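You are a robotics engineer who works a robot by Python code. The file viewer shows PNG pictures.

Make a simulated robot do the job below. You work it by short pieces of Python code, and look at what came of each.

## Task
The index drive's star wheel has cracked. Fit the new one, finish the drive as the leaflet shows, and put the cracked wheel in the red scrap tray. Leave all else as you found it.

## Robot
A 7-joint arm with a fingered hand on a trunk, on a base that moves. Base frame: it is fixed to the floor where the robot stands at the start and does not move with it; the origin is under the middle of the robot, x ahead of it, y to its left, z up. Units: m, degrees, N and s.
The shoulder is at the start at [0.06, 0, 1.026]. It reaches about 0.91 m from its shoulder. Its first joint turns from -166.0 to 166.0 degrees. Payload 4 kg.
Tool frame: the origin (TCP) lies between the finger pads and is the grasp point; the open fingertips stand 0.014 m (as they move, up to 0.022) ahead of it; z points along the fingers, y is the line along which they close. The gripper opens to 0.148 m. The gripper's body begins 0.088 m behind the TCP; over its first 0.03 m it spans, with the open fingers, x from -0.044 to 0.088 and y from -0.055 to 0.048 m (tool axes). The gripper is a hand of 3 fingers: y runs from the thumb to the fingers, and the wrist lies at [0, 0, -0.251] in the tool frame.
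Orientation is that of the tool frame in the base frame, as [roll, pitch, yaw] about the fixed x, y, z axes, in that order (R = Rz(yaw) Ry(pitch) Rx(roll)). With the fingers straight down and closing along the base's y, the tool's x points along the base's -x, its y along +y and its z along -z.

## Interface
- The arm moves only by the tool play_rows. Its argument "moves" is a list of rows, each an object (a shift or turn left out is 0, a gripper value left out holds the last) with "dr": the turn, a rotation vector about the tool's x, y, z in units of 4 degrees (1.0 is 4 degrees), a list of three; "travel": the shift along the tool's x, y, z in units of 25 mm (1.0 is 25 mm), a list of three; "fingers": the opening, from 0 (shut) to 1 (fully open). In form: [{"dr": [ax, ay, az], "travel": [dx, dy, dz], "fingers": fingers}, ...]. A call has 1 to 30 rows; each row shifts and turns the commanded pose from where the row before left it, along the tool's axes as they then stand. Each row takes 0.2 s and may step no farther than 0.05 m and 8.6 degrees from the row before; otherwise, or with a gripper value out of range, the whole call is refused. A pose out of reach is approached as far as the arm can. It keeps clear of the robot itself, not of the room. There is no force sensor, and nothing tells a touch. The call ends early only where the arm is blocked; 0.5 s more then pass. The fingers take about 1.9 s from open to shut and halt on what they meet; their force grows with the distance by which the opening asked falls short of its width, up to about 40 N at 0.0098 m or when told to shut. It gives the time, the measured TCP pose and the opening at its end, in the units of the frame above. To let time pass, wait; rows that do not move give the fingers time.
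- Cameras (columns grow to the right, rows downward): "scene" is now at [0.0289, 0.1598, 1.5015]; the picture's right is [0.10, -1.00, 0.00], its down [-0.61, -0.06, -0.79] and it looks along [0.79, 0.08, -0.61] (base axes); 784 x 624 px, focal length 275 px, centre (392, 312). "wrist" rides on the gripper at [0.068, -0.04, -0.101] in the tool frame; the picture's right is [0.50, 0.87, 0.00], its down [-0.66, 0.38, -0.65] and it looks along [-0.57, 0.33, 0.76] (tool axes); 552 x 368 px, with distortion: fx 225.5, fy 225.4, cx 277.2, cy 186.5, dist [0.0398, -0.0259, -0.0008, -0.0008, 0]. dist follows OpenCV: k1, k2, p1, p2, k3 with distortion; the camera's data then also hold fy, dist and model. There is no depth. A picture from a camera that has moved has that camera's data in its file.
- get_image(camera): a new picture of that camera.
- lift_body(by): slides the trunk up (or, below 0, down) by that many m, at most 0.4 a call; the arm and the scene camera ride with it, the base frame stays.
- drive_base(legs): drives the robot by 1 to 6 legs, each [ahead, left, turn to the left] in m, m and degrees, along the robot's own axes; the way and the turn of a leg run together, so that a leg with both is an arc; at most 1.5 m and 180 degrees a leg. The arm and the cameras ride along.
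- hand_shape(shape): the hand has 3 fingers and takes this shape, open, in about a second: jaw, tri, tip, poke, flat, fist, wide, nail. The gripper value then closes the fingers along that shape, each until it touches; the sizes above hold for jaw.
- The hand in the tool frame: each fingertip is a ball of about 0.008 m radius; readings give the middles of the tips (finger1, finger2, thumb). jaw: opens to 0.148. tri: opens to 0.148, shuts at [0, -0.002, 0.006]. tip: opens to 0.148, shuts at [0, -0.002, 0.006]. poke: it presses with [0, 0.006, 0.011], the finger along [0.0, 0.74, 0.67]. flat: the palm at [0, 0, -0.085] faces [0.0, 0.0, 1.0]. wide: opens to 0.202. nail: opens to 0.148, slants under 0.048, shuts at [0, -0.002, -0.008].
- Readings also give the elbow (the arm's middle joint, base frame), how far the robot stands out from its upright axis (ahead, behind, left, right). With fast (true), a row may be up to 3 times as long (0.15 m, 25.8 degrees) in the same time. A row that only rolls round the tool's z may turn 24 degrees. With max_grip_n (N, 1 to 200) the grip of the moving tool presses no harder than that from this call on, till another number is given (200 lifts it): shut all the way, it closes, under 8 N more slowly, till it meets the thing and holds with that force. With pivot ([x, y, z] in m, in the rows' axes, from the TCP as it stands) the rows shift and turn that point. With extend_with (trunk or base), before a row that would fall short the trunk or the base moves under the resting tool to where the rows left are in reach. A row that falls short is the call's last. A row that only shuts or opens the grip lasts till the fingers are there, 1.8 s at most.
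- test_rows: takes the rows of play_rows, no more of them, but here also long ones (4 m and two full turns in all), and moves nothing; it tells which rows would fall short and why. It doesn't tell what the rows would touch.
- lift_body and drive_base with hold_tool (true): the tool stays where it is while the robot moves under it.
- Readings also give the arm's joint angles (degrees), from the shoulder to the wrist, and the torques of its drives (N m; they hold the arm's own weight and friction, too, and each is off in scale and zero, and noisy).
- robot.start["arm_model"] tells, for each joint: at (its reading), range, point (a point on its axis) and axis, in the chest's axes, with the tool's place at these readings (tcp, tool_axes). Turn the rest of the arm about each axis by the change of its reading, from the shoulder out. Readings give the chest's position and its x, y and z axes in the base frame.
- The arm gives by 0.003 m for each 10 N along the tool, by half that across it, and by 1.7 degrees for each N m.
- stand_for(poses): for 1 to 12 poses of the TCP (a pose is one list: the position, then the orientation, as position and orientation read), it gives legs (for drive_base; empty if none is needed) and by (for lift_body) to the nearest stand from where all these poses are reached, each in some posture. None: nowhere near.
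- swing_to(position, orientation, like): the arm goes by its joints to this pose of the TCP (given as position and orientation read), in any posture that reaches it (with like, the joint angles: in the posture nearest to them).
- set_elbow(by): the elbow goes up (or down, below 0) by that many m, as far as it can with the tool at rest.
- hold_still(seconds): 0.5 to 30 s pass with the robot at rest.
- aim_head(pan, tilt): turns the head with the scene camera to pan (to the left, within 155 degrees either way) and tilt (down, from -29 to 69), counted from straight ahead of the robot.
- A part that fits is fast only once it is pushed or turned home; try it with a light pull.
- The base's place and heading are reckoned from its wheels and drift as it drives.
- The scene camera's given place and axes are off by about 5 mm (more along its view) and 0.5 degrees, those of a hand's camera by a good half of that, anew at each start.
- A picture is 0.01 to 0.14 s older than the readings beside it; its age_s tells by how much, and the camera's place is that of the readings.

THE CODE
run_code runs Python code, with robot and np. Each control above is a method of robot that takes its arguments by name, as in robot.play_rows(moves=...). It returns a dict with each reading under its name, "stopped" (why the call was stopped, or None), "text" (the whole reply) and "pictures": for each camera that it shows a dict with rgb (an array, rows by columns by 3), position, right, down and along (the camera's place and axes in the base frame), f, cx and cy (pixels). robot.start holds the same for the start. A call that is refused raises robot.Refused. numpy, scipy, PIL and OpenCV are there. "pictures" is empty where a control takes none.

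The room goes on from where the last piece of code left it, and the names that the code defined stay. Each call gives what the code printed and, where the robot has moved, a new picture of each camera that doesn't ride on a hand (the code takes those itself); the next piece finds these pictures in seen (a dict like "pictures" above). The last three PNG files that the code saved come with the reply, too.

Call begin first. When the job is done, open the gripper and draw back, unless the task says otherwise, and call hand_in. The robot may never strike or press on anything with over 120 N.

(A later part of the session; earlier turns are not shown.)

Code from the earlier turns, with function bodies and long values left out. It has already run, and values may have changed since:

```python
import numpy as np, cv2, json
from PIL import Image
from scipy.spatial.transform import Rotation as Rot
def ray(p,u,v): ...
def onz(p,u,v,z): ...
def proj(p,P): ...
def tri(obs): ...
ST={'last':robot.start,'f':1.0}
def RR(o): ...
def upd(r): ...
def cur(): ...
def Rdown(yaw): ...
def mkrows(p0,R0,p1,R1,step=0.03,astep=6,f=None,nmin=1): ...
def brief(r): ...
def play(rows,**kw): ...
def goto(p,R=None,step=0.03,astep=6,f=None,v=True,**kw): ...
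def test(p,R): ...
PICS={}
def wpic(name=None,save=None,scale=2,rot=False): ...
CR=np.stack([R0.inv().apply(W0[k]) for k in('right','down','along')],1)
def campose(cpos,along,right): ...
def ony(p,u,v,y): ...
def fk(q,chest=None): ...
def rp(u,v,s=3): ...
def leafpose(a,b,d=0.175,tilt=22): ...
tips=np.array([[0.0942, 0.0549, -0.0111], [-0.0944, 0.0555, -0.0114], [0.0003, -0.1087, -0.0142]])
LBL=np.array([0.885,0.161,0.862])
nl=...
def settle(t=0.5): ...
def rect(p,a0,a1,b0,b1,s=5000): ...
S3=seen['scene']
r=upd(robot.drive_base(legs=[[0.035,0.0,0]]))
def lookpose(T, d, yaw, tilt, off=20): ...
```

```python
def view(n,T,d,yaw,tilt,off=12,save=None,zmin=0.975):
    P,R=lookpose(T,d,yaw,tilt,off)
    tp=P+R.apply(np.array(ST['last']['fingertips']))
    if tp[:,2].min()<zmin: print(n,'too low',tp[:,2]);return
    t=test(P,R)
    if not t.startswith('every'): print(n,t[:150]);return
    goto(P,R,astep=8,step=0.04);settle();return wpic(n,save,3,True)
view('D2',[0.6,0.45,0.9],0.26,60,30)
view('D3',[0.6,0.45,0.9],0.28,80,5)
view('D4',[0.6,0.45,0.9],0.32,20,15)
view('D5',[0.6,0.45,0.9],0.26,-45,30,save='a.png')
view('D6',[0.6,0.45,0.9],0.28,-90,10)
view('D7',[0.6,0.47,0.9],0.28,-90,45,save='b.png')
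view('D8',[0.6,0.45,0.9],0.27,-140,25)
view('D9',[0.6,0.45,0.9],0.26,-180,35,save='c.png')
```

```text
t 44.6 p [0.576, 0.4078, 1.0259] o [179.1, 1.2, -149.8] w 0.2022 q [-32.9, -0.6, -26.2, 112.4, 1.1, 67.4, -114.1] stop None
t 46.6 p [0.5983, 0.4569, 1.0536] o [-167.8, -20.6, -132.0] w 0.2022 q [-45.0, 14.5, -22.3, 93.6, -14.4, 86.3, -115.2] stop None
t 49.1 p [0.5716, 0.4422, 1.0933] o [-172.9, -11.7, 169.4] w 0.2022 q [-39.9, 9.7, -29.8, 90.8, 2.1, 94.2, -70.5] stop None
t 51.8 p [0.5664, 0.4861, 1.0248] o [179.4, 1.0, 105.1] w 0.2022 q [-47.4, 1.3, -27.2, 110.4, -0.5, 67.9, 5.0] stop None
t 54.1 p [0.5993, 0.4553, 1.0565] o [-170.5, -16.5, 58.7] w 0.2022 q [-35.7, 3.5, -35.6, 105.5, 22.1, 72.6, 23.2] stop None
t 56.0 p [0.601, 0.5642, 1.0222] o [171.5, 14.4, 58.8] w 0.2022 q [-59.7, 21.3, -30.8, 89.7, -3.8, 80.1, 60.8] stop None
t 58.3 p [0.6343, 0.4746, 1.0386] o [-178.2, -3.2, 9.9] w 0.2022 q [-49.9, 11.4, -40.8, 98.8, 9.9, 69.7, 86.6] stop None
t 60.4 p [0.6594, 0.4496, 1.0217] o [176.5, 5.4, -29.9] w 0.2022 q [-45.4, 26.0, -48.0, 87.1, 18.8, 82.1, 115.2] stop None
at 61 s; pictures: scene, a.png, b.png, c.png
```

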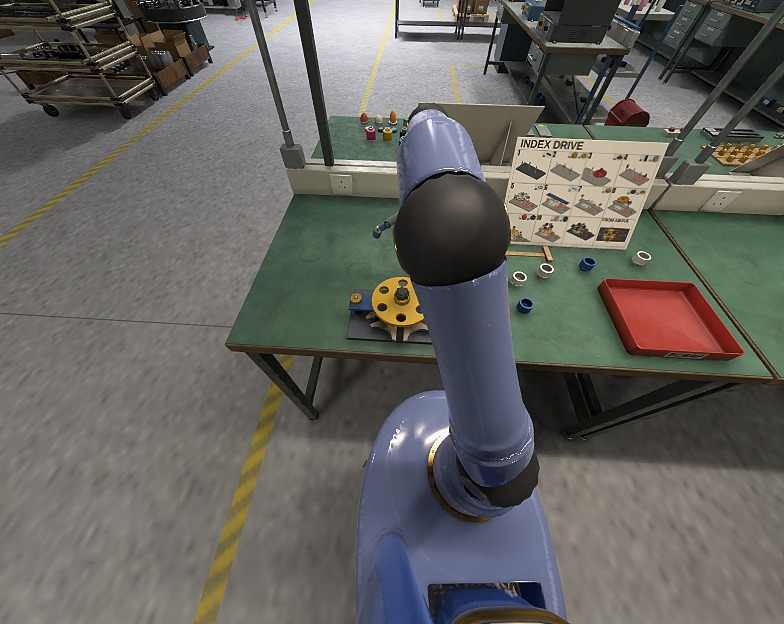

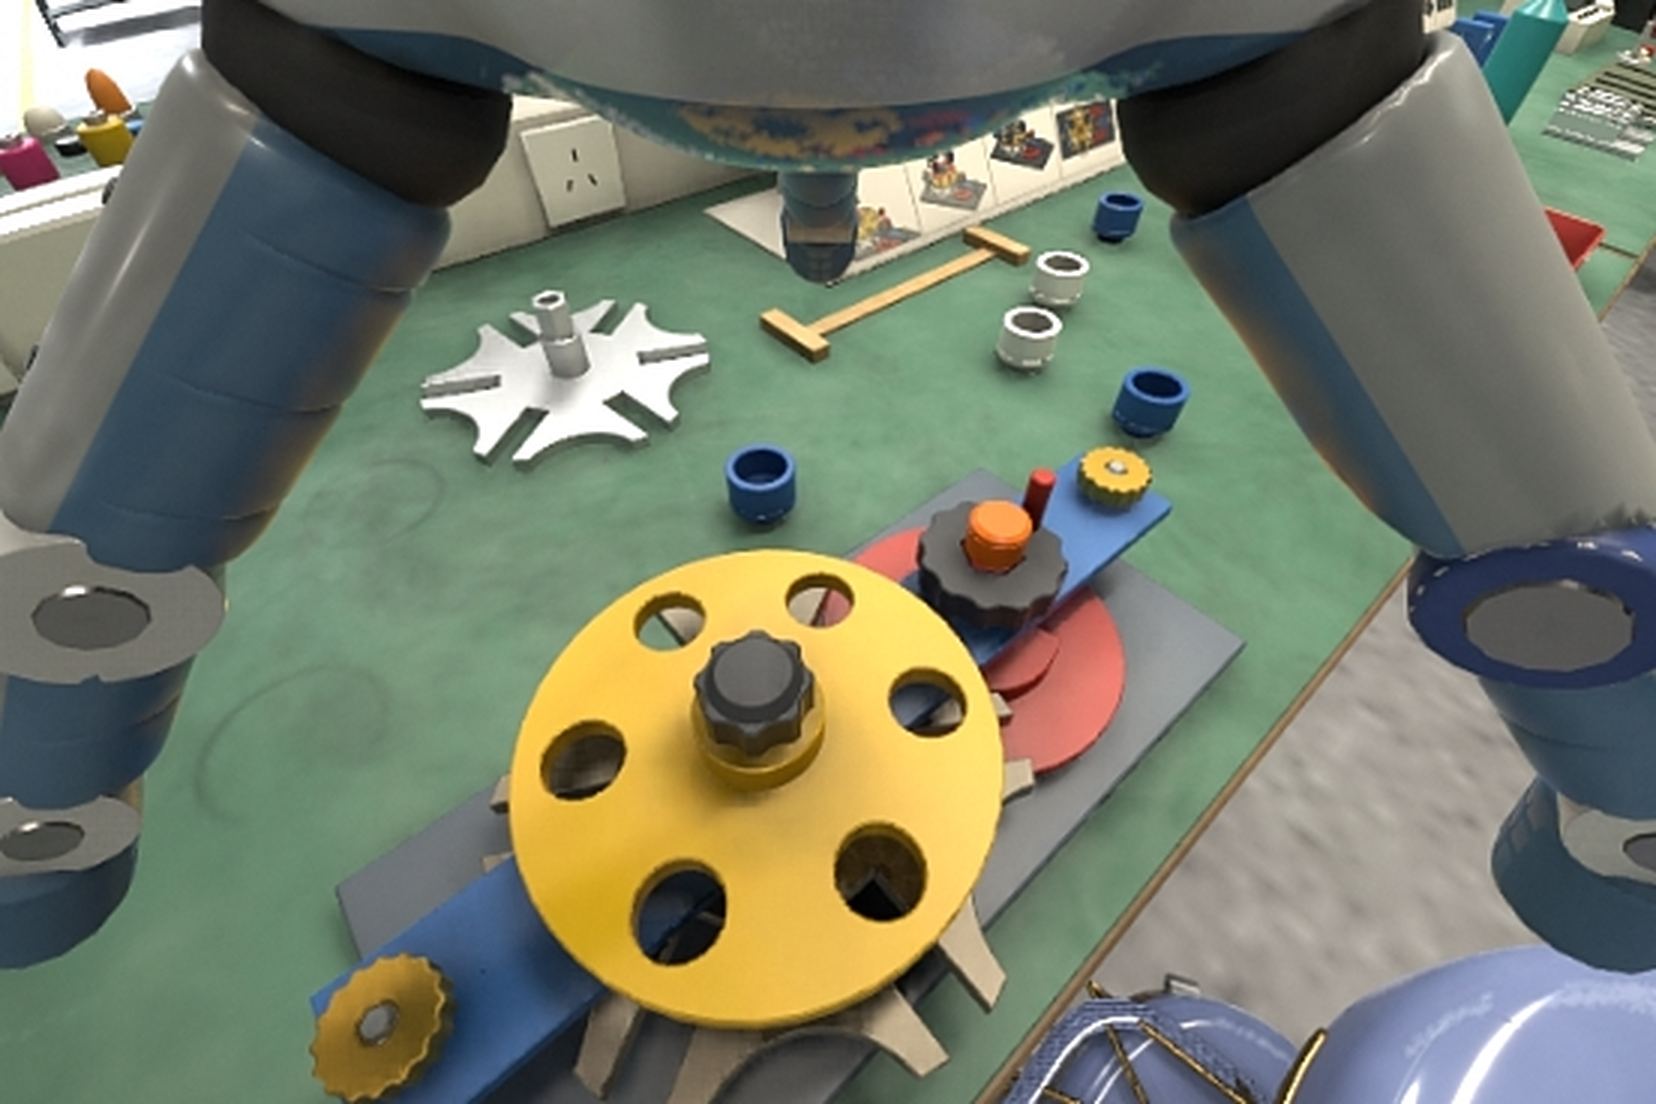

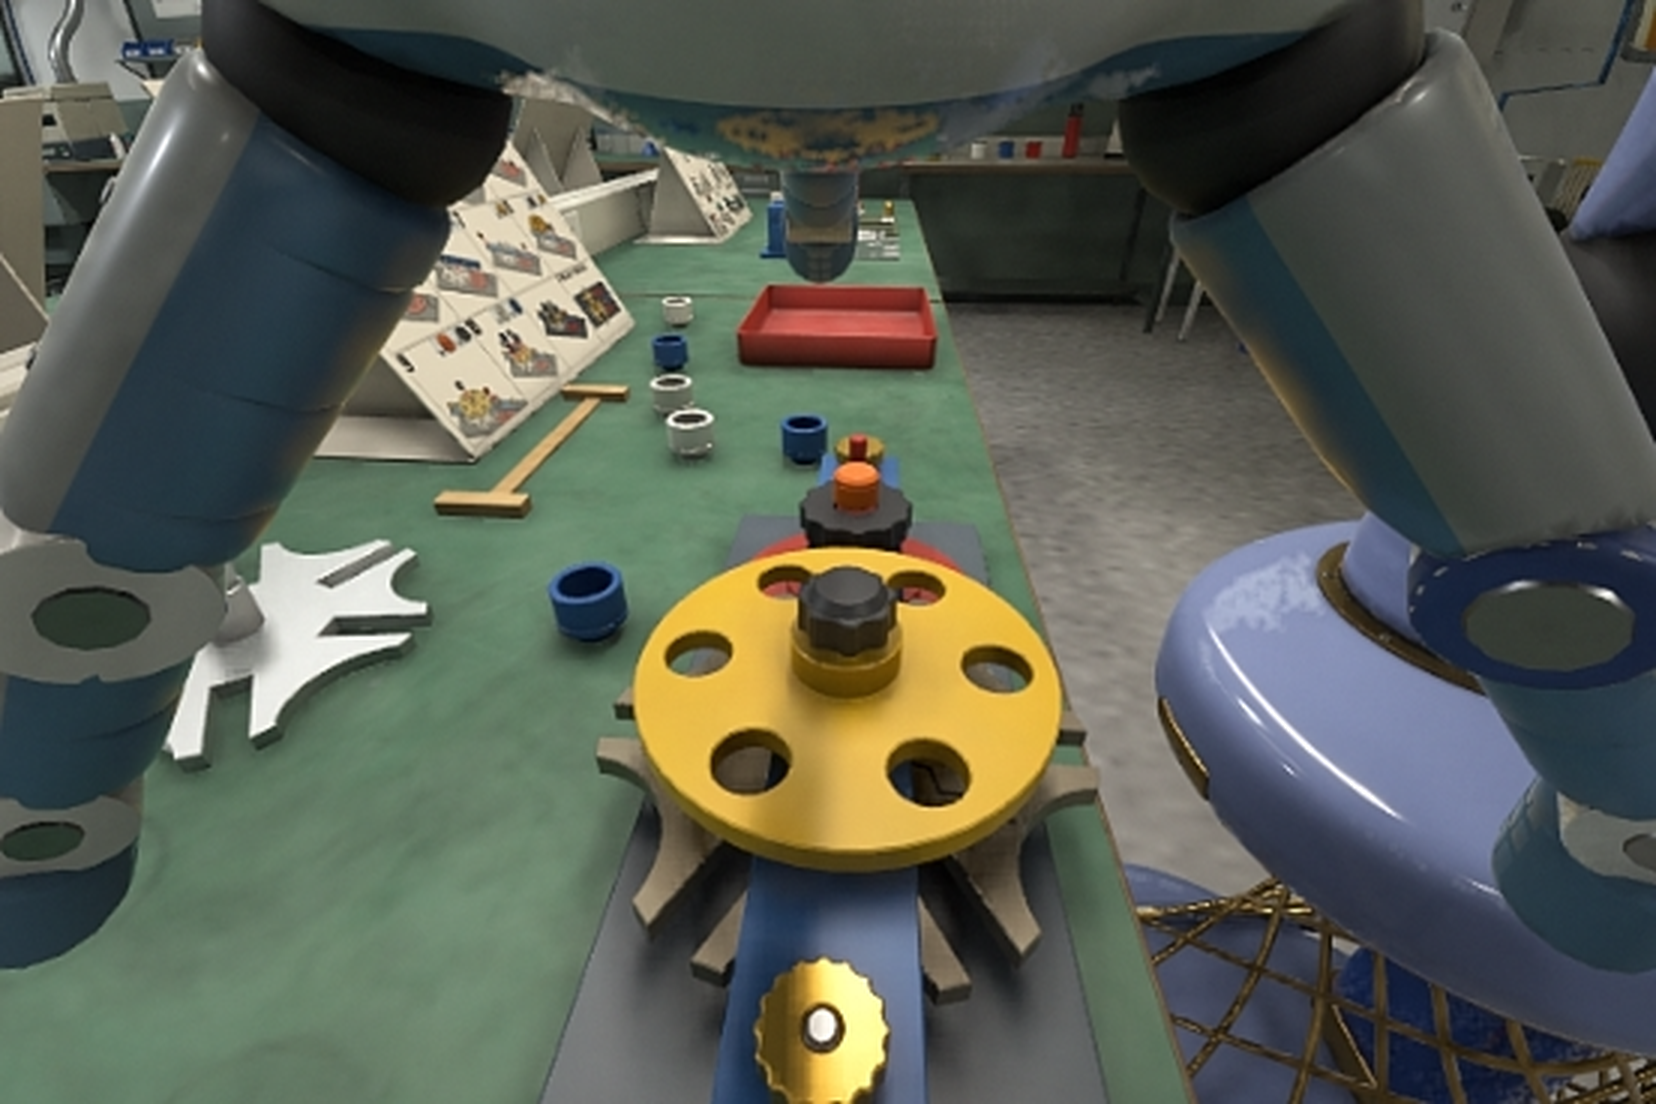

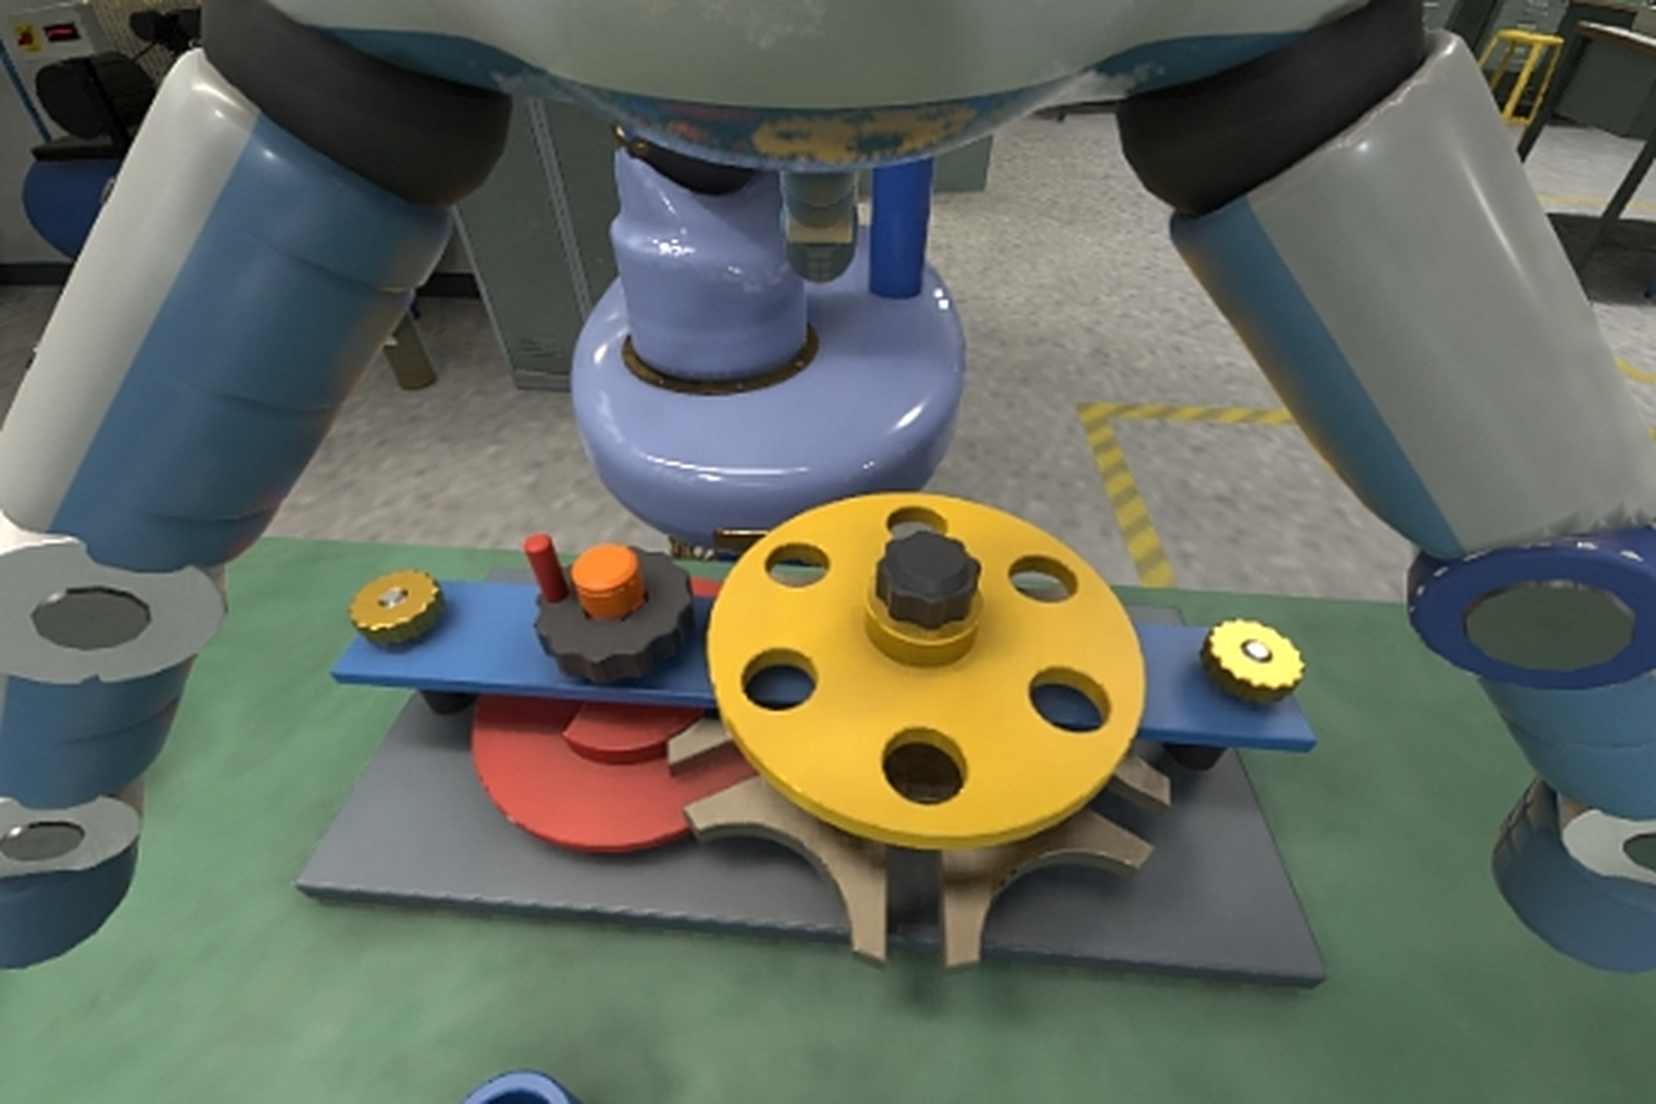

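```python
from scipy.optimize import least_squares
OB={
'pBL':dict(D0=(483,525),D1=(491,570),D5=(336,888),D9=(1326,975)),
'pBR':dict(D0=(1215,582),D1=(1223,618),D5=(980,467),D7=(741,516),D9=(296,883)),
'pFL':dict(D0=(413,883),D1=(328,942),D9=(1180,608)),
'pFR':dict(D0=(1232,953),D1=(1354,1034),D5=(1245,644),D7=(977,524),D9=(492,568)),
'bBL':dict(D0=(400,632),D5=(309,999),D9=(1315,741)),
'bFL':dict(D0=(375,758),D1=(335,738)),
'bBR':dict(D0=(1286,703),D9=(333,672)),
'bFR':dict(D0=(1296,836),D1=(1376,820),D5=(1171,507)),
'sL':dict(D0=(406,697),D1=(390,656),D5=(376,1021),D7=(822,1026),D9=(1257,651)),
'sR':dict(D0=(1274,770),D1=(1324,722),D5=(1117,467),D9=(392,597)),
'org':dict(D0=(1052,753),D1=(1073,675),D5=(1000,521),D7=(856,473),D9=(605,567)),
'blk':dict(D0=(710,727),D1=(710,628),D5=(752,675),D7=(846,588),D9=(928,555)),
'hnd':dict(D0=(1129,763),D1=(1157,662),D5=(1043,476),D9=(539,542),D7=(859,440)),
'H0':dict(D0=(741,574),D1=(746,547),D5=(670,620),D7=(699,653),D9=(924,765)),
'H1':dict(D0=(861,657),D1=(866,616),D5=(819,600),D9=(780,679)),
'H2':dict(D0=(849,814),D1=(859,768),D5=(927,702),D9=(797,565)),
'H3':dict(D0=(706,887),D1=(691,850),D5=(880,871),D7=(997,668)),
'H4':dict(D0=(582,792),D1=(559,745),D5=(679,911),D7=(928,772),D9=(1042,578)),
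'H5':dict(D0=(605,637),D1=(607,599),D5=(583,759),D7=(751,762),D9=(1070,699)),
'cupA':dict(D0=(993,417),D1=(980,475),D5=(761,466),D7=(586,585)),
'star':dict(D1=(933,229),D5=(548,298)),
}
X0={}
for k,o in OB.items():
    X,res=tri([(PICS[n],*rp(*uv)) for n,uv in o.items()]);X0[k]=X;print(k,X,res)
def corr(p,m,d=None):
    C=np.stack([p['right'],p['down'],p['along']],1)
    q=dict(p);pos=np.array(p['position'])+C@m[:3];C=C@Rot.from_rotvec(m[3:]).as_matrix()
    if d is not None:
        pos=pos+d[:3];C=Rot.from_rotvec(d[3:]).as_matrix()@C
    q['position']=pos;q['right'],q['down'],q['along']=C.T
    return q
names=list(OB);vs=['D0','D1','D5','D7','D9']
def resf(x,free):
    m=x[:6];Xs=x[6:6+3*len(names)].reshape(-1,3);ds=x[6+3*len(names):].reshape(-1,6);out=[m[:3]/0.003,m[3:]/0.006]
    cs={n:corr(PICS[n],m,ds[i]) for i,n in enumerate(vs)}
    for k,X in zip(names,Xs):
        for n,uv in OB[k].items(): out.append((proj(cs[n],X)[0]-rp(*uv))/0.35)
    out.append((ds/np.array([free]*3+[free*3]*3)).ravel())
    return np.concatenate(out)
for free in(1e-5,0.0007):
    x=np.concatenate([np.zeros(6),np.concatenate([X0[k] for k in names]),np.zeros(6*len(vs))])
    s=least_squares(resf,x,args=(free,),x_scale=1e-3)
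    print(free,s.cost,s.x[:3]*1e3,np.degrees(s.x[3:6]));print(s.x[6+3*len(names):].reshape(-1,6)*[1e3,1e3,1e3,57.3,57.3,57.3])
XS=dict(zip(names,s.x[6:6+3*len(names)].reshape(-1,3)))
for k in XS: print(k,XS[k])
```

```text
pBL [0.6799 0.6139 0.8601] [[-0.4, 1.4], [-2.0, -0.2], [-0.7, -1.6], [-3.1, 1.5]]
pBR [0.6549 0.2651 0.8589] [[-0.0, 2.8], [-1.0, 0.4], [-0.5, -0.0], [-1.6, 0.1], [-2.8, -0.6]]
pFL [0.5212 0.6266 0.8586] [[-0.9, 1.6], [-0.5, -1.4], [-1.0, 0.9]]
pFR [0.4963 0.277  0.8586] [[-0.5, 3.0], [-2.1, -0.4], [-0.9, 0.6], [-0.8, -0.2], [-2.5, -0.2]]
bBL [0.6248 0.6151 0.9085] [[-1.8, 1.7], [-1.9, -1.5], [-2.4, 1.3]]
bFL [0.5759 0.6177 0.9121] [[0.0, -0.0], [-0.0, -0.0]]
bBR [0.5967 0.2683 0.9042] [[-1.7, 0.4], [-1.9, -0.2]]
bFR [0.5507 0.2792 0.9103] [[1.7, 1.5], [-0.1, 0.0], [-1.5, 0.3]]
sL [0.6004 0.5999 0.9256] [[-1.4, 2.1], [-2.0, 0.7], [-0.8, -1.3], [-2.5, -1.5], [-2.0, 1.6]]
sR [0.5765 0.2902 0.924 ] [[-0.2, 2.9], [-2.1, -0.7], [-0.8, -0.1], [-2.9, 0.3]]
org [0.5834 0.3754 0.9467] [[-0.2, 3.0], [-2.0, 1.3], [-0.7, -0.3], [-1.5, -0.5], [-2.1, 0.2]]
blk [0.5914 0.4853 0.96  ] [[-0.4, 2.5], [-1.8, 0.8], [-1.2, -0.2], [-2.5, -0.1], [-2.5, 0.0]]
hnd [0.5818 0.3548 0.9562] [[-0.2, 3.5], [-1.6, -0.0], [-0.5, -0.5], [-2.1, -0.3], [-1.2, 0.4]]
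H0 [0.6456 0.4811 0.9268] [[-0.4, 2.3], [-1.7, 0.4], [-0.4, -0.8], [-1.5, -0.5], [-2.2, 1.2]]
H1 [0.6145 0.4364 0.926 ] [[-0.0, 2.2], [-1.4, -0.2], [-1.0, -0.8], [-1.9, 1.0]]
H2 [0.5605 0.4407 0.9261] [[-0.6, 2.4], [-1.6, -0.1], [-1.2, -1.0], [-2.0, 0.8]]
H3 [0.5376 0.4901 0.9286] [[0.1, 2.3], [-0.9, 1.3], [-0.5, -0.6], [-2.4, 0.0]]
H4 [0.5681 0.5341 0.9272] [[-0.8, 2.5], [-2.2, 0.7], [-0.8, -0.7], [-2.4, -0.5], [-1.9, 1.0]]
H5 [0.622  0.5302 0.9269] [[-0.7, 2.4], [-1.5, 0.4], [-0.5, -1.1], [-1.8, -0.6], [-1.8, 1.2]]
cupA [0.728  0.3715 0.8783] [[0.7, 1.3], [-0.9, 0.5], [0.3, -0.9], [-1.2, 0.1]]
star [0.9064 0.3847 0.9121] [[-0.0, 0.6], [-0.3, -0.6]]
1e-05 153.7776879165969 [-1.072   4.8196 -8.6925] [-0.0421 -0.0477 -0.283 ]
[[ 0.0015  0.0039  0.0008  0.0006 -0.0002  0.0001]
 [-0.0008 -0.0102 -0.0005 -0.0013  0.0002 -0.0009]
 [ 0.002   0.0074 -0.0016  0.0009 -0.0001  0.0007]
 [-0.0005 -0.0009  0.0014 -0.0003  0.     -0.0001]
 [-0.0023 -0.0001 -0.0001  0.      0.0002  0.    ]]
0.0007 47.32074106345089 [-0.3907  2.554   0.538 ] [ 0.0475 -0.2626 -0.0475]
[[ 0.1503  0.1998 -0.0926  0.0189 -0.0959  0.0375]
 [ 0.0215 -0.7057  0.1198  0.0223  0.0759 -0.1819]
 [ 0.1257  0.546  -0.0584 -0.0249  0.1067  0.0999]
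 [-0.0589  0.0289  0.1103 -0.062  -0.0741 -0.0514]
 [-0.2386 -0.069  -0.079   0.0374 -0.0294  0.0864]]
pBL [0.6799 0.6107 0.864 ]
pBR [0.6537 0.266  0.8629]
pFL [0.5245 0.6225 0.8643]
pFR [0.4972 0.2781 0.8624]
bBL [0.6254 0.6126 0.9122]
bFL [0.5789 0.6157 0.912 ]
bBR [0.5994 0.2737 0.9118]
bFR [0.5522 0.2753 0.9094]
sL [0.601  0.5975 0.9284]
sR [0.5772 0.2912 0.9275]
org [0.5836 0.3755 0.9496]
blk [0.5919 0.4842 0.9628]
hnd [0.582  0.3553 0.9596]
H0 [0.6454 0.4798 0.9299]
H1 [0.6151 0.4357 0.9295]
H2 [0.5617 0.44   0.9294]
H3 [0.5386 0.4884 0.9302]
H4 [0.5689 0.5325 0.9301]
H5 [0.6223 0.5284 0.9299]
cupA [0.7278 0.3696 0.8805]
star [0.9156 0.3792 0.9077]
at 61 s; pictures: none, as the robot has not moved
```

```python
from scipy.ndimage import map_coordinates, gaussian_filter
def prep(p):
    if 'sm' not in p: p['sm']=np.stack([gaussian_filter(p['rgb'][...,c].astype(float),0.6) for c in range(3)],-1)
    return p['sm']
def samp(im,uv):
    return np.stack([map_coordinates(im[...,c],[uv[...,1],uv[...,0]],order=3 if False else 1,mode='nearest') for c in range(3)],-1)
def colok(c,cls):
    r,g,b=c[...,0],c[...,1],c[...,2];mx=c.max(-1);mn=c.min(-1)
    if cls=='yellow': return (r>70)&(b<0.62*r)&(g>0.55*r)&(g<r)
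    if cls=='blue': return (b>r*1.25)&(b>g*1.1)
    if cls=='red': return (r>g*1.45)&(r>b*1.45)
    if cls=='gray': return (mx-mn<0.25*mx)&(b>=g*0.97)
    if cls=='green': return (g>r*1.12)&(g>b*1.05)
    if cls=='white': return (mx-mn<0.2*mx)&(mx>110)
    if cls=='dark': return (mx<120)&(mx-mn<25)
    return np.ones(r.shape,bool)
# curve = (P[n,3], N[n,3] outward normal of material, inside class, outside class)
def circ(c,r,n=60,sign=1,a0=0,a1=360):
    a=np.radians(np.linspace(a0,a1,n,endpoint=False));N=np.stack([np.cos(a),np.sin(a),0*a],1)
    return np.array(c)+r*N,N*sign
def seg(a,b,nrm,n=40):
    t=np.linspace(0.03,0.97,n)[:,None];return np.array(a)*(1-t)+np.array(b)*t,np.tile(np.array(nrm,float),(n,1))
def findedges(p,cam,P,N,cin,cout=None,rng=3.0,side='far',mask=None,thr=8):
    im=prep(p);uv=proj(cam,P);Tn=np.stack([-N[:,1],N[:,0],0*N[:,0]],1)
    if side=='vert': Tn=np.tile([0,0,1.],(len(P),1))
    t=proj(cam,P+Tn*1e-4)-uv;t/=np.linalg.norm(t,axis=1)[:,None];nn=np.stack([t[:,1],-t[:,0]],1)
    o=proj(cam,P+N*1e-4)-uv
    nn*=np.sign((nn*o).sum(1))[:,None]
    vd=cam['position']-P;vd/=np.linalg.norm(vd,axis=1)[:,None]
    ok=((P-cam['position'])@cam['along']>0.02)&(uv[:,0]>5)&(uv[:,0]<im.shape[1]-6)&(uv[:,1]>5)&(uv[:,1]<im.shape[0]-6)
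    if side=='far': ok&=(vd*N).sum(1)<-0.02
    if side=='near':
        ok&=(vd*N).sum(1)>0.05
    if mask is not None:
        ui=np.clip(uv.round().astype(int),0,[im.shape[1]-1,im.shape[0]-1]);ok&=~mask[ui[:,1],ui[:,0]]
    s=np.arange(-rng-1,rng+1.01,0.25)
    pr=sum(samp(im,uv[:,None]+nn[:,None]*s[None,:,None]+t[:,None]*k) for k in(-0.7,0,0.7))/3
    g=np.linalg.norm(pr[:,4:]-pr[:,:-4],axis=-1);sg=s[2:-2]
    i=g.argmax(1);ok&=(i>1)&(i<len(sg)-2)&(g.max(1)>thr);i=np.clip(i,2,len(sg)-3);ar=np.arange(len(P))
    w=np.clip(g-0.5*g.max(1)[:,None],0,None)*(np.abs(sg[None]-sg[i][:,None])<1.6);d=(w*sg).sum(1)/(w.sum(1)+1e-9)
    e=uv+nn*d[:,None]
    ok&=colok(samp(im,e-nn*2.2),cin)
    if cout: ok&=colok(samp(im,e+nn*2.2),cout)
    else:
        if cin: ok&=~colok(samp(im,e+nn*2.2),cin)
    return np.where(ok)[0],e[ok],nn[ok]
G=dict(cx=0.5888,cy=0.4443,yaw=-4.4,L=0.346,W=0.157,zp=0.8635,bL=0.341,bW=0.047,zb=0.9115,bu=0.0,bv=0.0,du=-0.040,dv=0.0,dz=0.9298,dR=0.074,hR=0.0535,hr=0.012,ha=0.0,ru=0.069,rv=0.0,rz=0.877,rR=0.065)
def D2W(G,u,v,z):
    a=np.radians(G['yaw']);eu=np.array([np.sin(a),-np.cos(a),0]);ev=np.array([np.cos(a),np.sin(a),0])
    return np.array([G['cx'],G['cy'],0])+u*eu+v*ev+np.array([0,0,z])
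def rectc(G,u0,v0,L,W,z,cin,cout):
    o=D2W(G,0,0,0);eu=D2W(G,1,0,0)-o;ev=D2W(G,0,1,0)-o;c=lambda a,b:D2W(G,u0+a*L/2,v0+b*W/2,z)
    return [(*seg(c(-1,1),c(1,1),ev,90),cin,cout),(*seg(c(-1,-1),c(1,-1),-ev,90),cin,cout),(*seg(c(-1,-1),c(-1,1),-eu,int(W*300)),cin,cout),(*seg(c(1,-1),c(1,1),eu,int(W*300)),cin,cout)]
def model(G,parts='pbdr'):
    C=[]
    if 'p' in parts: C+=rectc(G,0,0,G['L'],G['W'],G['zp'],'gray','green')
    if 'b' in parts: C+=rectc(G,G['bu'],G['bv'],G['bL'],G['bW'],G['zb'],'blue',None)
    if 'd' in parts:
        C.append((*circ(D2W(G,G['du'],G['dv'],G['dz']),G['dR'],120),'yellow',None))
        for k in range(6):
            a=np.radians(30+60*k+G['ha']);C.append((*circ(D2W(G,G['du']+G['hR']*np.cos(a),G['dv']+G['hR']*np.sin(a),G['dz']),G['hr'],24,-1),'yellow',None))
    if 'r' in parts: C.append((*circ(D2W(G,G['ru'],G['rv'],G['rz']),G['rR'],90),'red','gray'))
    return C
def overlay(p,cam,C,fn,s=3,pts=None,crop=None,rot=True):
    im=cv2.resize(p['rgb'],None,fx=s,fy=s,interpolation=cv2.INTER_CUBIC)
    for c in C:
        for q in (proj(cam,c[0])+0.5)*s:
            if np.abs(q).max()<1e4: cv2.circle(im,(int(q[0]),int(q[1])),1,(255,0,255),-1)
    if pts is not None:
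        for q in (pts+0.5)*s: cv2.circle(im,(int(q[0]),int(q[1])),2,(0,255,255),-1)
    if crop: im=im[crop[1]*s:crop[3]*s,crop[0]*s:crop[2]*s]
    if rot: im=im[::-1,::-1]
    Image.fromarray(np.ascontiguousarray(im)).save(fn)
M0=s.x[:6].copy()
overlay(PICS['D2'],corr(PICS['D2'],M0),model(G),'a.png')
overlay(PICS['D8'],corr(PICS['D8'],M0),model(G),'b.png')
```

```text
at 61 s; pictures: a.png, b.png
```

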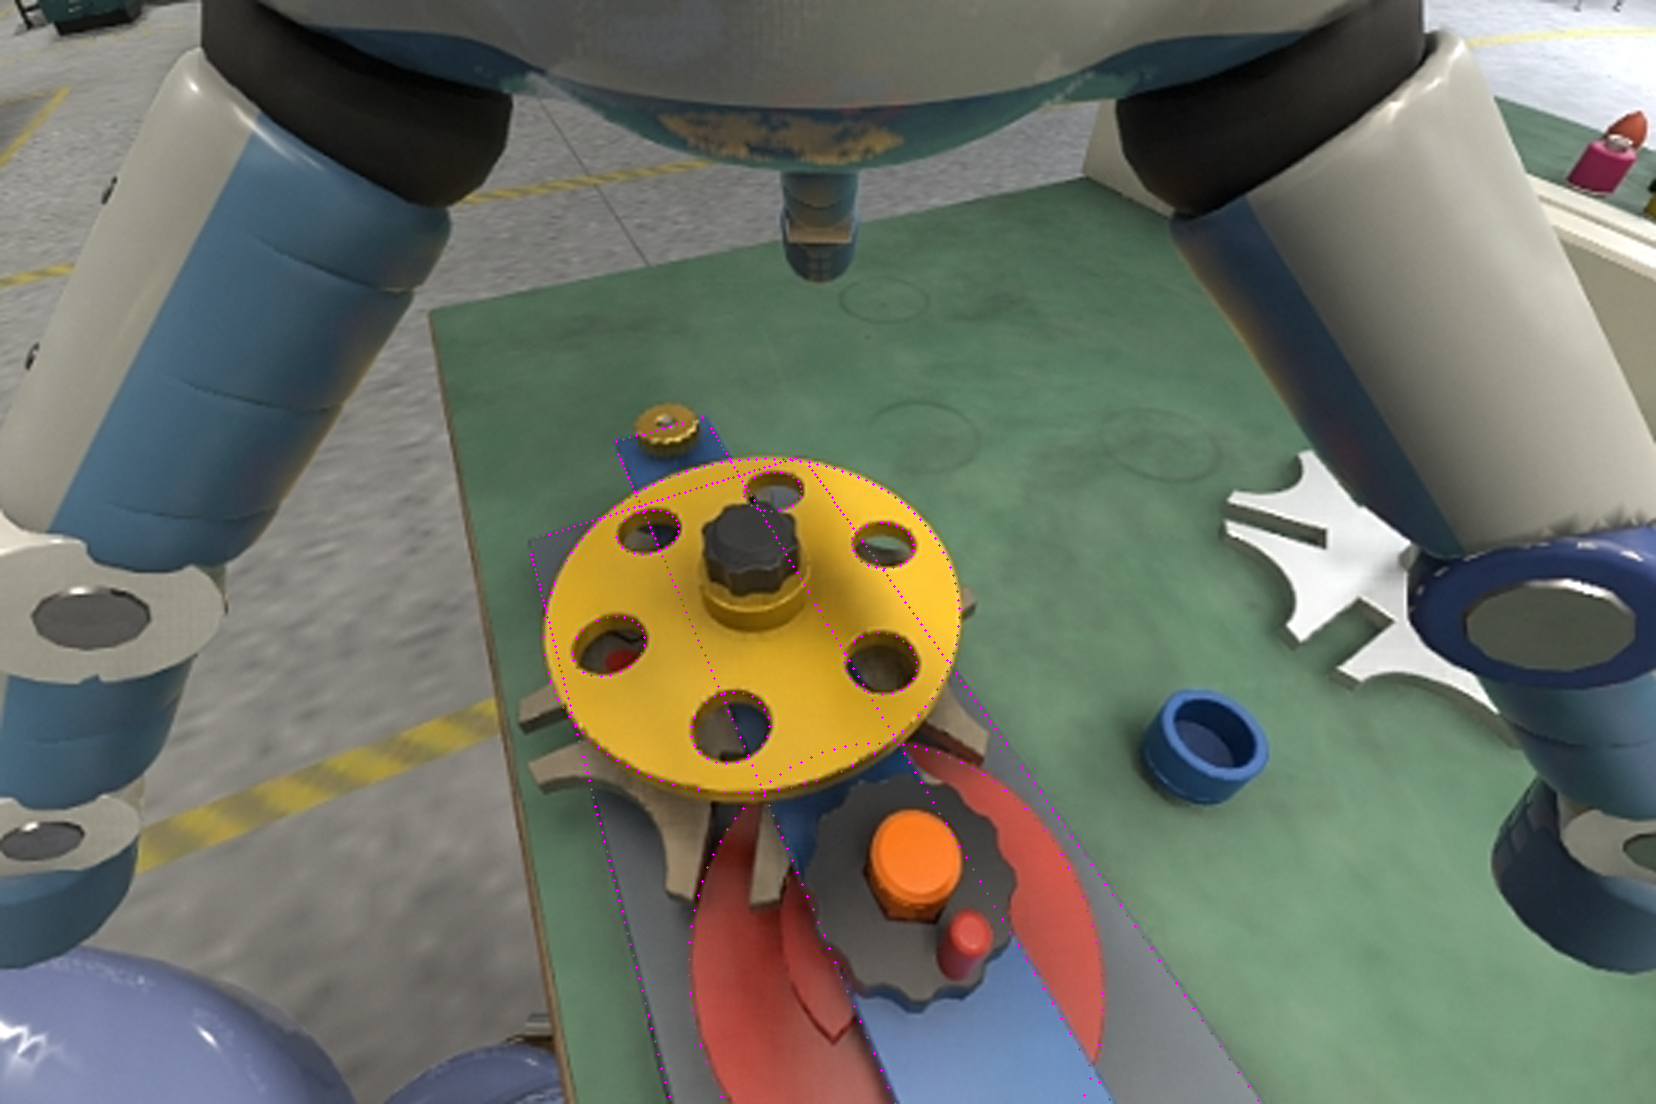

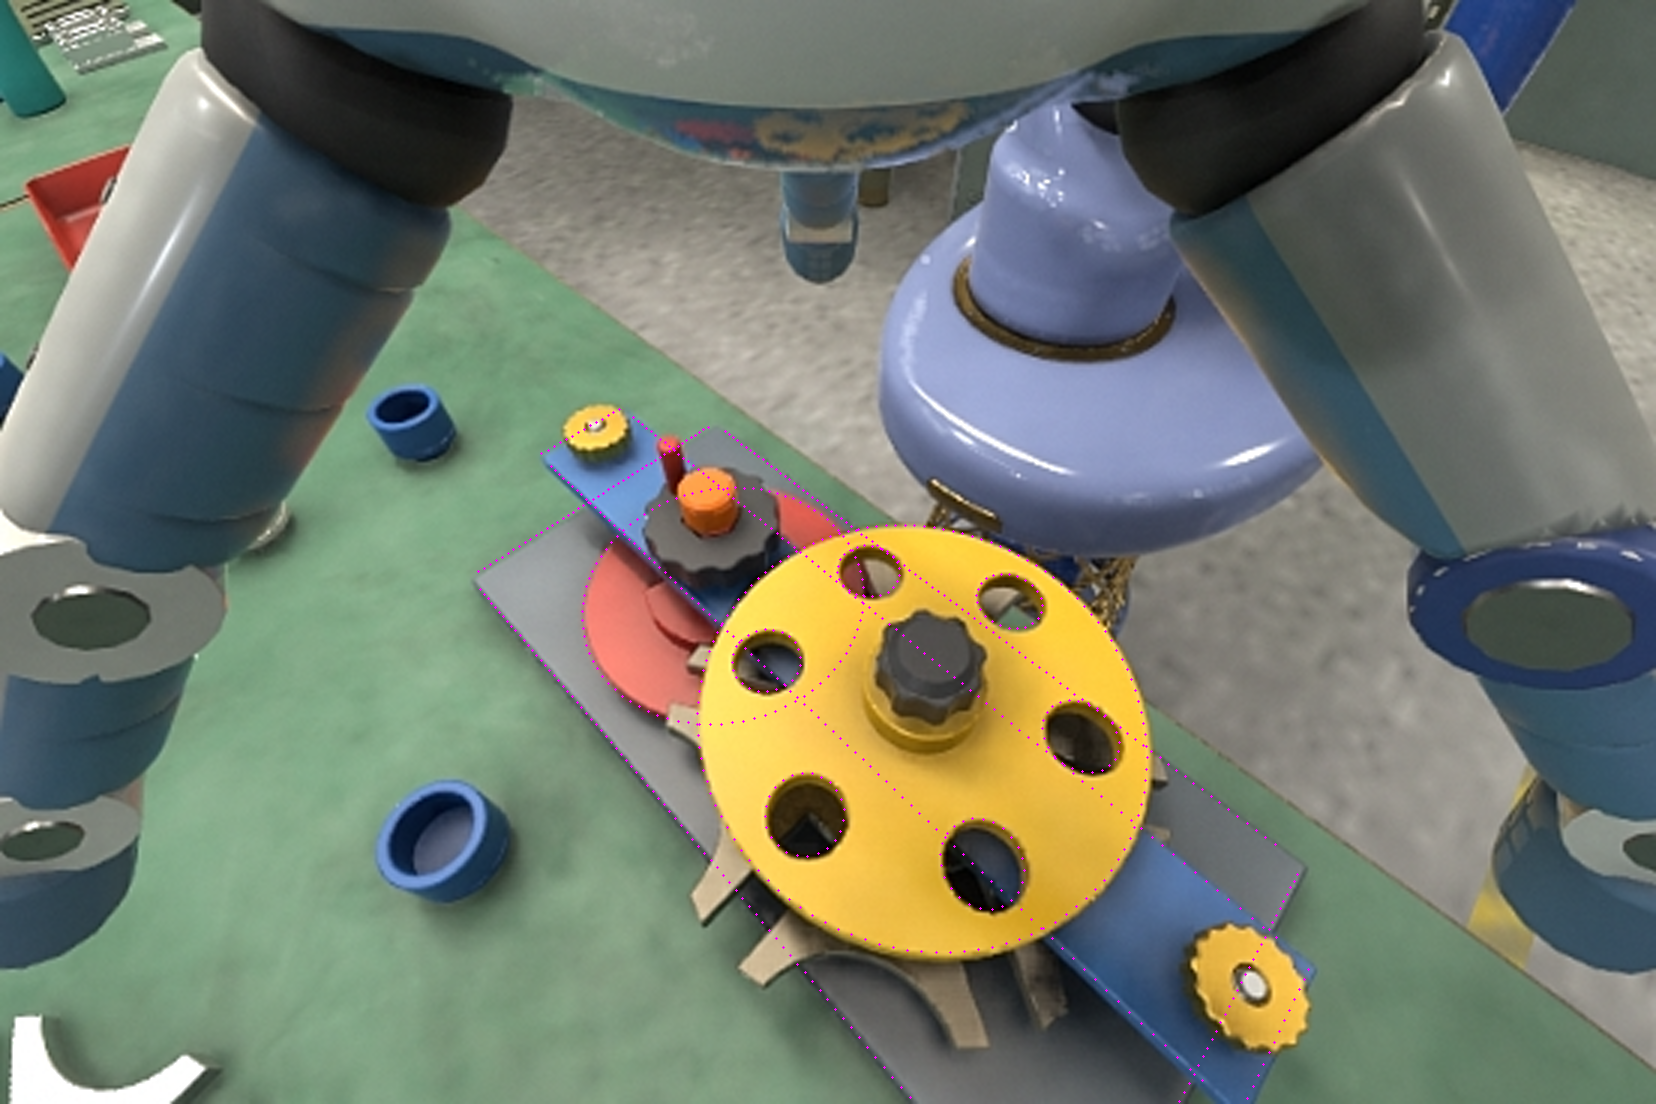

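```python
VS=['D%d'%i for i in range(10)]
def collect(p,cam,C,rng=3.0,mask=None):
    out=[]
    for j,(P,N,ci,co) in enumerate(C):
        i,e,nn=findedges(p,cam,P,N,ci,co,rng,mask=mask)
        if len(i): out.append((j,i,e,nn))
    return out
def eres(cam,C,obs):
    if not obs: return np.zeros(0)
    P=np.concatenate([C[j][0][i] for j,i,e,nn in obs]);e=np.concatenate([o[2] for o in obs]);nn=np.concatenate([o[3] for o in obs])
    return ((proj(cam,P)-e)*nn).sum(1)
def rob(r,c=0.5): return r/np.sqrt(np.sqrt(1+(r/c)**2))/np.sqrt(np.sqrt(1+(r/c)**2))*1.0
keys=list(G);sc=np.array([1 if k in('yaw','ha') else 0.001 for k in keys])
xg=np.array([G[k] for k in keys])/sc
x=np.concatenate([M0*1e3,xg,np.zeros(60)])
def unpack(x):
    g=dict(zip(keys,x[6:6+len(keys)]*sc));return x[:6]*1e-3,g,x[6+len(keys):].reshape(-1,6)*1e-3
for it,rng in enumerate((4,3,2,2)):
    m,g,ds=unpack(x);C=model(g)
    obs={n:collect(PICS[n],corr(PICS[n],m,ds[i]),C,rng) for i,n in enumerate(VS)}
    def f(x):
        m,g,ds=unpack(x);C=model(g)
        out=[m[:3]/0.003,m[3:]/0.006,(ds/np.array([0.0007]*3+[0.002]*3)).ravel()]
        for i,n in enumerate(VS): out.append(rob(eres(corr(PICS[n],m,ds[i]),C,obs[n]))/0.4)
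        return np.concatenate(out)
    sol=least_squares(f,x,max_nfev=15);x=sol.x
    print(it,sol.cost,len(sol.fun),np.median(np.abs(sol.fun))*0.4)
m,g,ds=unpack(x);print(m[:3]*1e3,np.degrees(m[3:]));print({k:round(v,4) for k,v in g.items()});print(ds*[1e3,1e3,1e3,57.3,57.3,57.3])
cov=np.linalg.inv(sol.jac.T@sol.jac);print('sd',np.sqrt(np.diag(cov))[:12])
CAMS={n:corr(PICS[n],m,ds[i]) for i,n in enumerate(VS)}
for n in VS:
    p0,R0=PICS[n]['tcp'];c=CAMS[n]
    C=np.stack([R0.inv().apply(c[k]) for k in('right','down','along')],1)
    p=PICS[n];C2=np.stack([R0.inv().apply(p[k]) for k in('right','down','along')],1)
    print(n,R0.inv().apply(c['position']-p0)*1e3,np.degrees(Rot.from_matrix(C@CR.T).as_rotvec()).round(2),'| rep',R0.inv().apply(p['position']-p0)*1e3,np.degrees(Rot.from_matrix(C2@CR.T).as_rotvec()).round(2))
```

```text
Traceback (most recent call last):
  File "code21", line 27, in <module>
    sol=least_squares(f,x,max_nfev=15);x=sol.x
  File "code21", line 25, in f
    for i,n in enumerate(VS): out.append(rob(eres(corr(PICS[n],m,ds[i]),C,obs[n]))/0.4)
                                             ~~~~^^^^^^^^^^^^^^^^^^^^^^^^^^^^^^^^
  File "code21", line 11, in eres
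    P=np.concatenate([C[j][0][i] for j,i,e,nn in obs]);e=np.concatenate([o[2] for o in obs]);nn=np.concatenate([o[3] for o in obs])
                      ~~~~~~~^^^
IndexError: index 46 is out of bounds for axis 0 with size 46
at 61 s; pictures: none, as the robot has not moved
```

```python
def rectc(G,u0,v0,L,W,z,cin,cout):
    o=D2W(G,0,0,0);eu=D2W(G,1,0,0)-o;ev=D2W(G,0,1,0)-o;c=lambda a,b:D2W(G,u0+a*L/2,v0+b*W/2,z);k=45 if W>0.1 else 14
    return [(*seg(c(-1,1),c(1,1),ev,90),cin,cout),(*seg(c(-1,-1),c(1,-1),-ev,90),cin,cout),(*seg(c(-1,-1),c(-1,1),-eu,k),cin,cout),(*seg(c(1,-1),c(1,1),eu,k),cin,cout)]
x=np.concatenate([M0*1e3,xg,np.zeros(60)])
for it,rng in enumerate((4,3,2,2)):
    m,g,ds=unpack(x);C=model(g)
    obs={n:collect(PICS[n],corr(PICS[n],m,ds[i]),C,rng) for i,n in enumerate(VS)}
    def f(x):
        m,g,ds=unpack(x);C=model(g)
        out=[m[:3]/0.003,m[3:]/0.006,(ds/np.array([0.0007]*3+[0.002]*3)).ravel()]
        for i,n in enumerate(VS): out.append(rob(eres(corr(PICS[n],m,ds[i]),C,obs[n]))/0.4)
        return np.concatenate(out)
    sol=least_squares(f,x,max_nfev=10);x=sol.x
    print(it,sol.cost,len(sol.fun),np.median(np.abs(sol.fun))*0.4)
m,g,ds=unpack(x);print(m[:3]*1e3,np.degrees(m[3:]));print({k:round(float(v),4) for k,v in g.items()});print(ds*[1e3,1e3,1e3,57.3,57.3,57.3])
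cov=np.linalg.inv(sol.jac.T@sol.jac);print('sd',np.sqrt(np.diag(cov))[:12])
CAMS={n:corr(PICS[n],m,ds[i]) for i,n in enumerate(VS)}
for n in VS:
    p0,R0=PICS[n]['tcp'];c=CAMS[n]
    C=np.stack([R0.inv().apply(c[k]) for k in('right','down','along')],1)
    p=PICS[n];C2=np.stack([R0.inv().apply(p[k]) for k in('right','down','along')],1)
    print(n,(R0.inv().apply(c['position']-p0)*1e3).round(1),np.degrees(Rot.from_matrix(C@CR.T).as_rotvec()).round(2),'| rep',(R0.inv().apply(p['position']-p0)*1e3).round(1),np.degrees(Rot.from_matrix(C2@CR.T).as_rotvec()).round(2))
```

```text
0 264.22030640855473 2919 0.09126143084946572
1 278.11529153460987 3004 0.09370919178571896
2 278.2793801280422 3040 0.09466070203226906
3 278.0151221560351 3040 0.09421083038860656
[-0.0597  2.1462 -0.9259] [-0.0987 -0.2273 -0.1184]
{'cx': 0.5889, 'cy': 0.4449, 'yaw': -4.4125, 'L': 0.3451, 'W': 0.156, 'zp': 0.8647, 'bL': 0.3417, 'bW': 0.0471, 'zb': 0.9127, 'bu': -0.0001, 'bv': 0.0001, 'du': -0.0399, 'dv': 0.0001, 'dz': 0.9305, 'dR': 0.0744, 'hR': 0.0537, 'hr': 0.0124, 'ha': 0.02, 'ru': 0.0697, 'rv': 0.0001, 'rz': 0.8809, 'rR': 0.0642}
[[ 0.7268  0.1076  0.5399  0.0035 -0.0613  0.0005]
 [-0.0762 -0.7747  0.0504 -0.0388 -0.0361 -0.0674]
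 [ 0.0723 -0.0763 -0.2191  0.0424  0.0058  0.0012]
 [ 0.0347 -1.2258 -0.1303 -0.139   0.0355 -0.0331]
 [ 0.3626  1.2443 -0.5926 -0.1056  0.0344 -0.0105]
 [-0.2378  0.6414  0.0045 -0.0409 -0.0201  0.0818]
 [ 0.0877 -0.1394  0.1318  0.0346 -0.075   0.0471]
 [-0.3215  0.3207  0.1672 -0.0442  0.0126 -0.0035]
 [-0.1793 -0.2819  0.2465 -0.0801 -0.0289  0.0058]
 [-0.4667  0.1853 -0.1973  0.0679  0.0098 -0.0523]]
sd [0.3519 0.7205 2.2204 0.8037 1.5066 2.0423 0.3007 0.3154 0.1392 2.8474
 1.2873 1.1715]
D0 [  67.7  -38.8 -102.8] [ 0.12 -0.26 -0.1 ] | rep [ 68.9 -39.5 -99.8] [-0.01  0.   -0.16]
D1 [  67.6  -38.3 -101.8] [ 0.11 -0.29 -0.13] | rep [ 68.8 -38.1 -99.7] [-0.07 -0.04 -0.26]
D2 [  68.3  -38.3 -101.7] [ 0.02 -0.3  -0.03] | rep [ 69.2 -38.6 -99.8] [-0.11 -0.07 -0.09]
D3 [  66.   -38.7 -103.2] [ 0.05 -0.14 -0.03] | rep [  66.2  -38.4 -101.7] [-0.17 -0.06 -0.11]
D4 [  67.4  -39.6 -101.6] [ 0.03 -0.29 -0.14] | rep [ 68.5 -41.4 -99.9] [-0.24 -0.1  -0.23]
D5 [  67.   -39.8 -103.1] [ 0.09 -0.35 -0.18] | rep [  67.3  -40.2 -101. ] [-0.07 -0.09 -0.16]
D6 [  67.6  -38.5 -101.5] [-0.1  -0.42 -0.15] | rep [ 68.5 -39.1 -99.2] [-0.23 -0.27 -0.14]
D7 [  67.6  -39.  -102.1] [ 0.04 -0.34 -0.19] | rep [ 68.5 -39.1 -99.8] [-0.12 -0.09 -0.25]
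D8 [  67.8  -40.5 -101.9] [ 0.07 -0.3  -0.24] | rep [ 68.9 -41.2 -99.5] [-0.02 -0.11 -0.29]
D9 [  68.   -39.7 -101.9] [ 0.02 -0.45 -0.01] | rep [  69.4  -40.2 -100. ] [-0.2  -0.19 -0.11]
at 61 s; pictures: none, as the robot has not moved
```

```python
G=dict(g);M0=m.copy()
CMD={'p':cur()[0],'R':cur()[1]}
def cgo(p=None,R=None,step=0.03,astep=6,f=None,v=False,**kw):
    p=CMD['p'] if p is None else np.array(p,float);R=CMD['R'] if R is None else R
    rows=mkrows(CMD['p'],CMD['R'],p,R,step,astep,f)
    r=play(rows,**kw)
    if r['stopped'] or 'out of reach' in r['text']:
        print('!!',r['text']);CMD['p'],CMD['R']=cur()
    else: CMD['p'],CMD['R']=p,R
    if v: brief(r)
    return r
def wpic(name=None,save=None,scale=2,rot=False):
    r=robot.get_image(camera='wrist'); p=r['pictures']['wrist']
    p['tcp']=cur();p['cmd']=(CMD['p'].copy(),CMD['R']);p['rd']={k:v for k,v in ST['last'].items() if k not in('pictures','text')}
    if name: PICS[name]=p
    if save:
        im=Image.fromarray(p['rgb']).resize((552*scale,368*scale),Image.LANCZOS)
        if rot: im=im.rotate(180)
        im.save(save)
    return p
poses=[([0.63,0.45,1.03],Rdown(0)),([0.63,0.47,1.18],Rdown(0)),([0.60,0.55,1.15],Rdown(60)),([0.58,0.48,0.995],Rdown(60)),([0.58,0.48,0.995],Rdown(105)),([0.58,0.48,0.995],Rdown(150)),([0.58,0.48,0.995],Rdown(195)),([0.58,0.48,0.995],Rdown(235)),
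([0.58,0.30,1.15],Rdown(235)),([0.50,0.45,1.2],Rdown(150)),([0.56,0.33,1.0],Rdown(150)),([0.56,0.58,1.0],Rdown(150))]
poses+=[lookpose([0.6,0.45,0.9],0.36,-90,55,12),lookpose([0.6,0.45,0.9],0.30,-70,-5,5)]
for i,(P,R) in enumerate(poses):
    t=test(P,R)
    if not t.startswith('every'): print(i,t[:120]);continue
    cgo(P,R,0.04,8);r=settle();wpic('E%d'%i)
    p0,R0=cur();print(i,((p0-P)*1e3).round(1),np.degrees((R0*R.inv()).as_rotvec()).round(2),r['joint angles'],r['chest position'])
```

```text
0 [ 0.4  1.  -0.7] [ 0.1  0.1 -0.2] [-49.6, 13.2, -44.0, 98.7, 9.9, 72.0, 93.3] [0.1666, 0.3645, 1.0243]
1 [0.  0.8 0.5] [ 0.1  0.1 -0.2] [-49.8, 15.0, -46.6, 70.1, 11.3, 99.4, 96.1] [0.1666, 0.3645, 1.0241]
2 [-0.1  0.4  0.2] [-0.19 -0.12 -0.3 ] [-53.5, 11.8, -33.1, 77.2, 6.4, 92.8, 51.4] [0.1666, 0.3645, 1.0241]
3 [ 0.4 -0.7 -0.1] [-0.19 -0.12 -0.4 ] [-49.9, 6.1, -33.6, 111.3, 3.6, 63.7, 45.1] [0.1666, 0.3645, 1.0241]
4 [ 0.1  1.3 -0.6] [-0.15  0.17 -0.1 ] [-45.8, 5.9, -29.0, 111.2, 3.1, 63.8, 0.5] [0.1666, 0.3645, 1.0241]
5 [0.2 1.7 1. ] [ 0.24  0.21 -0.1 ] [-41.7, 5.7, -24.9, 111.3, 2.9, 63.8, -44.5] [0.1666, 0.3645, 1.0241]
6 [-0.4  1.1  0.2] [-0.15  0.58 -0.2 ] [-38.1, 5.7, -20.9, 111.2, 2.3, 63.9, -88.6] [0.1666, 0.3645, 1.0241]
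7 [-0.1  1.2  0.2] [ 0.   0.  -0.1] [-34.9, 5.4, -17.5, 111.4, 2.0, 63.5, -128.4] [0.1666, 0.3645, 1.0241]
8 [-0.7  2.1 -1.1] [-0.02  0.14 -0.4 ] [-19.9, -0.3, -29.8, 90.0, 0.0, 90.4, -154.8] [0.1666, 0.3644, 1.0241]
9 [ 0.9  1.6 -1.7] [ 0.14  0.04 -0.2 ] [-24.4, -10.8, -5.5, 91.7, -0.8, 98.9, -41.1] [0.1666, 0.3645, 1.0241]
10 [ 0.   0.9 -1.4] [-0.07  0.27 -0.1 ] [-14.9, -1.1, -19.9, 117.9, -0.6, 63.4, -64.8] [0.1666, 0.3645, 1.0241]
11 [-0.4  1.  -1. ] [-0.07  0.27 -0.1 ] [-33.3, 9.0, -0.1, 105.6, 0.1, 65.6, -26.8] [0.1666, 0.3646, 1.0241]
12 [-1.9 -0.2 -1.6] [0.   0.18 0.06] [-54.5, 31.7, -15.0, 68.9, -12.0, 97.6, 70.3] [0.1666, 0.3646, 1.0239]
13 [-0.4 -0.8 -1.2] [-0.08  0.14 -0.13] [-6.7, 17.0, -21.8, 94.4, 38.4, 96.0, -10.8] [0.1666, 0.3645, 1.0239]
at 93 s; pictures: scene
```

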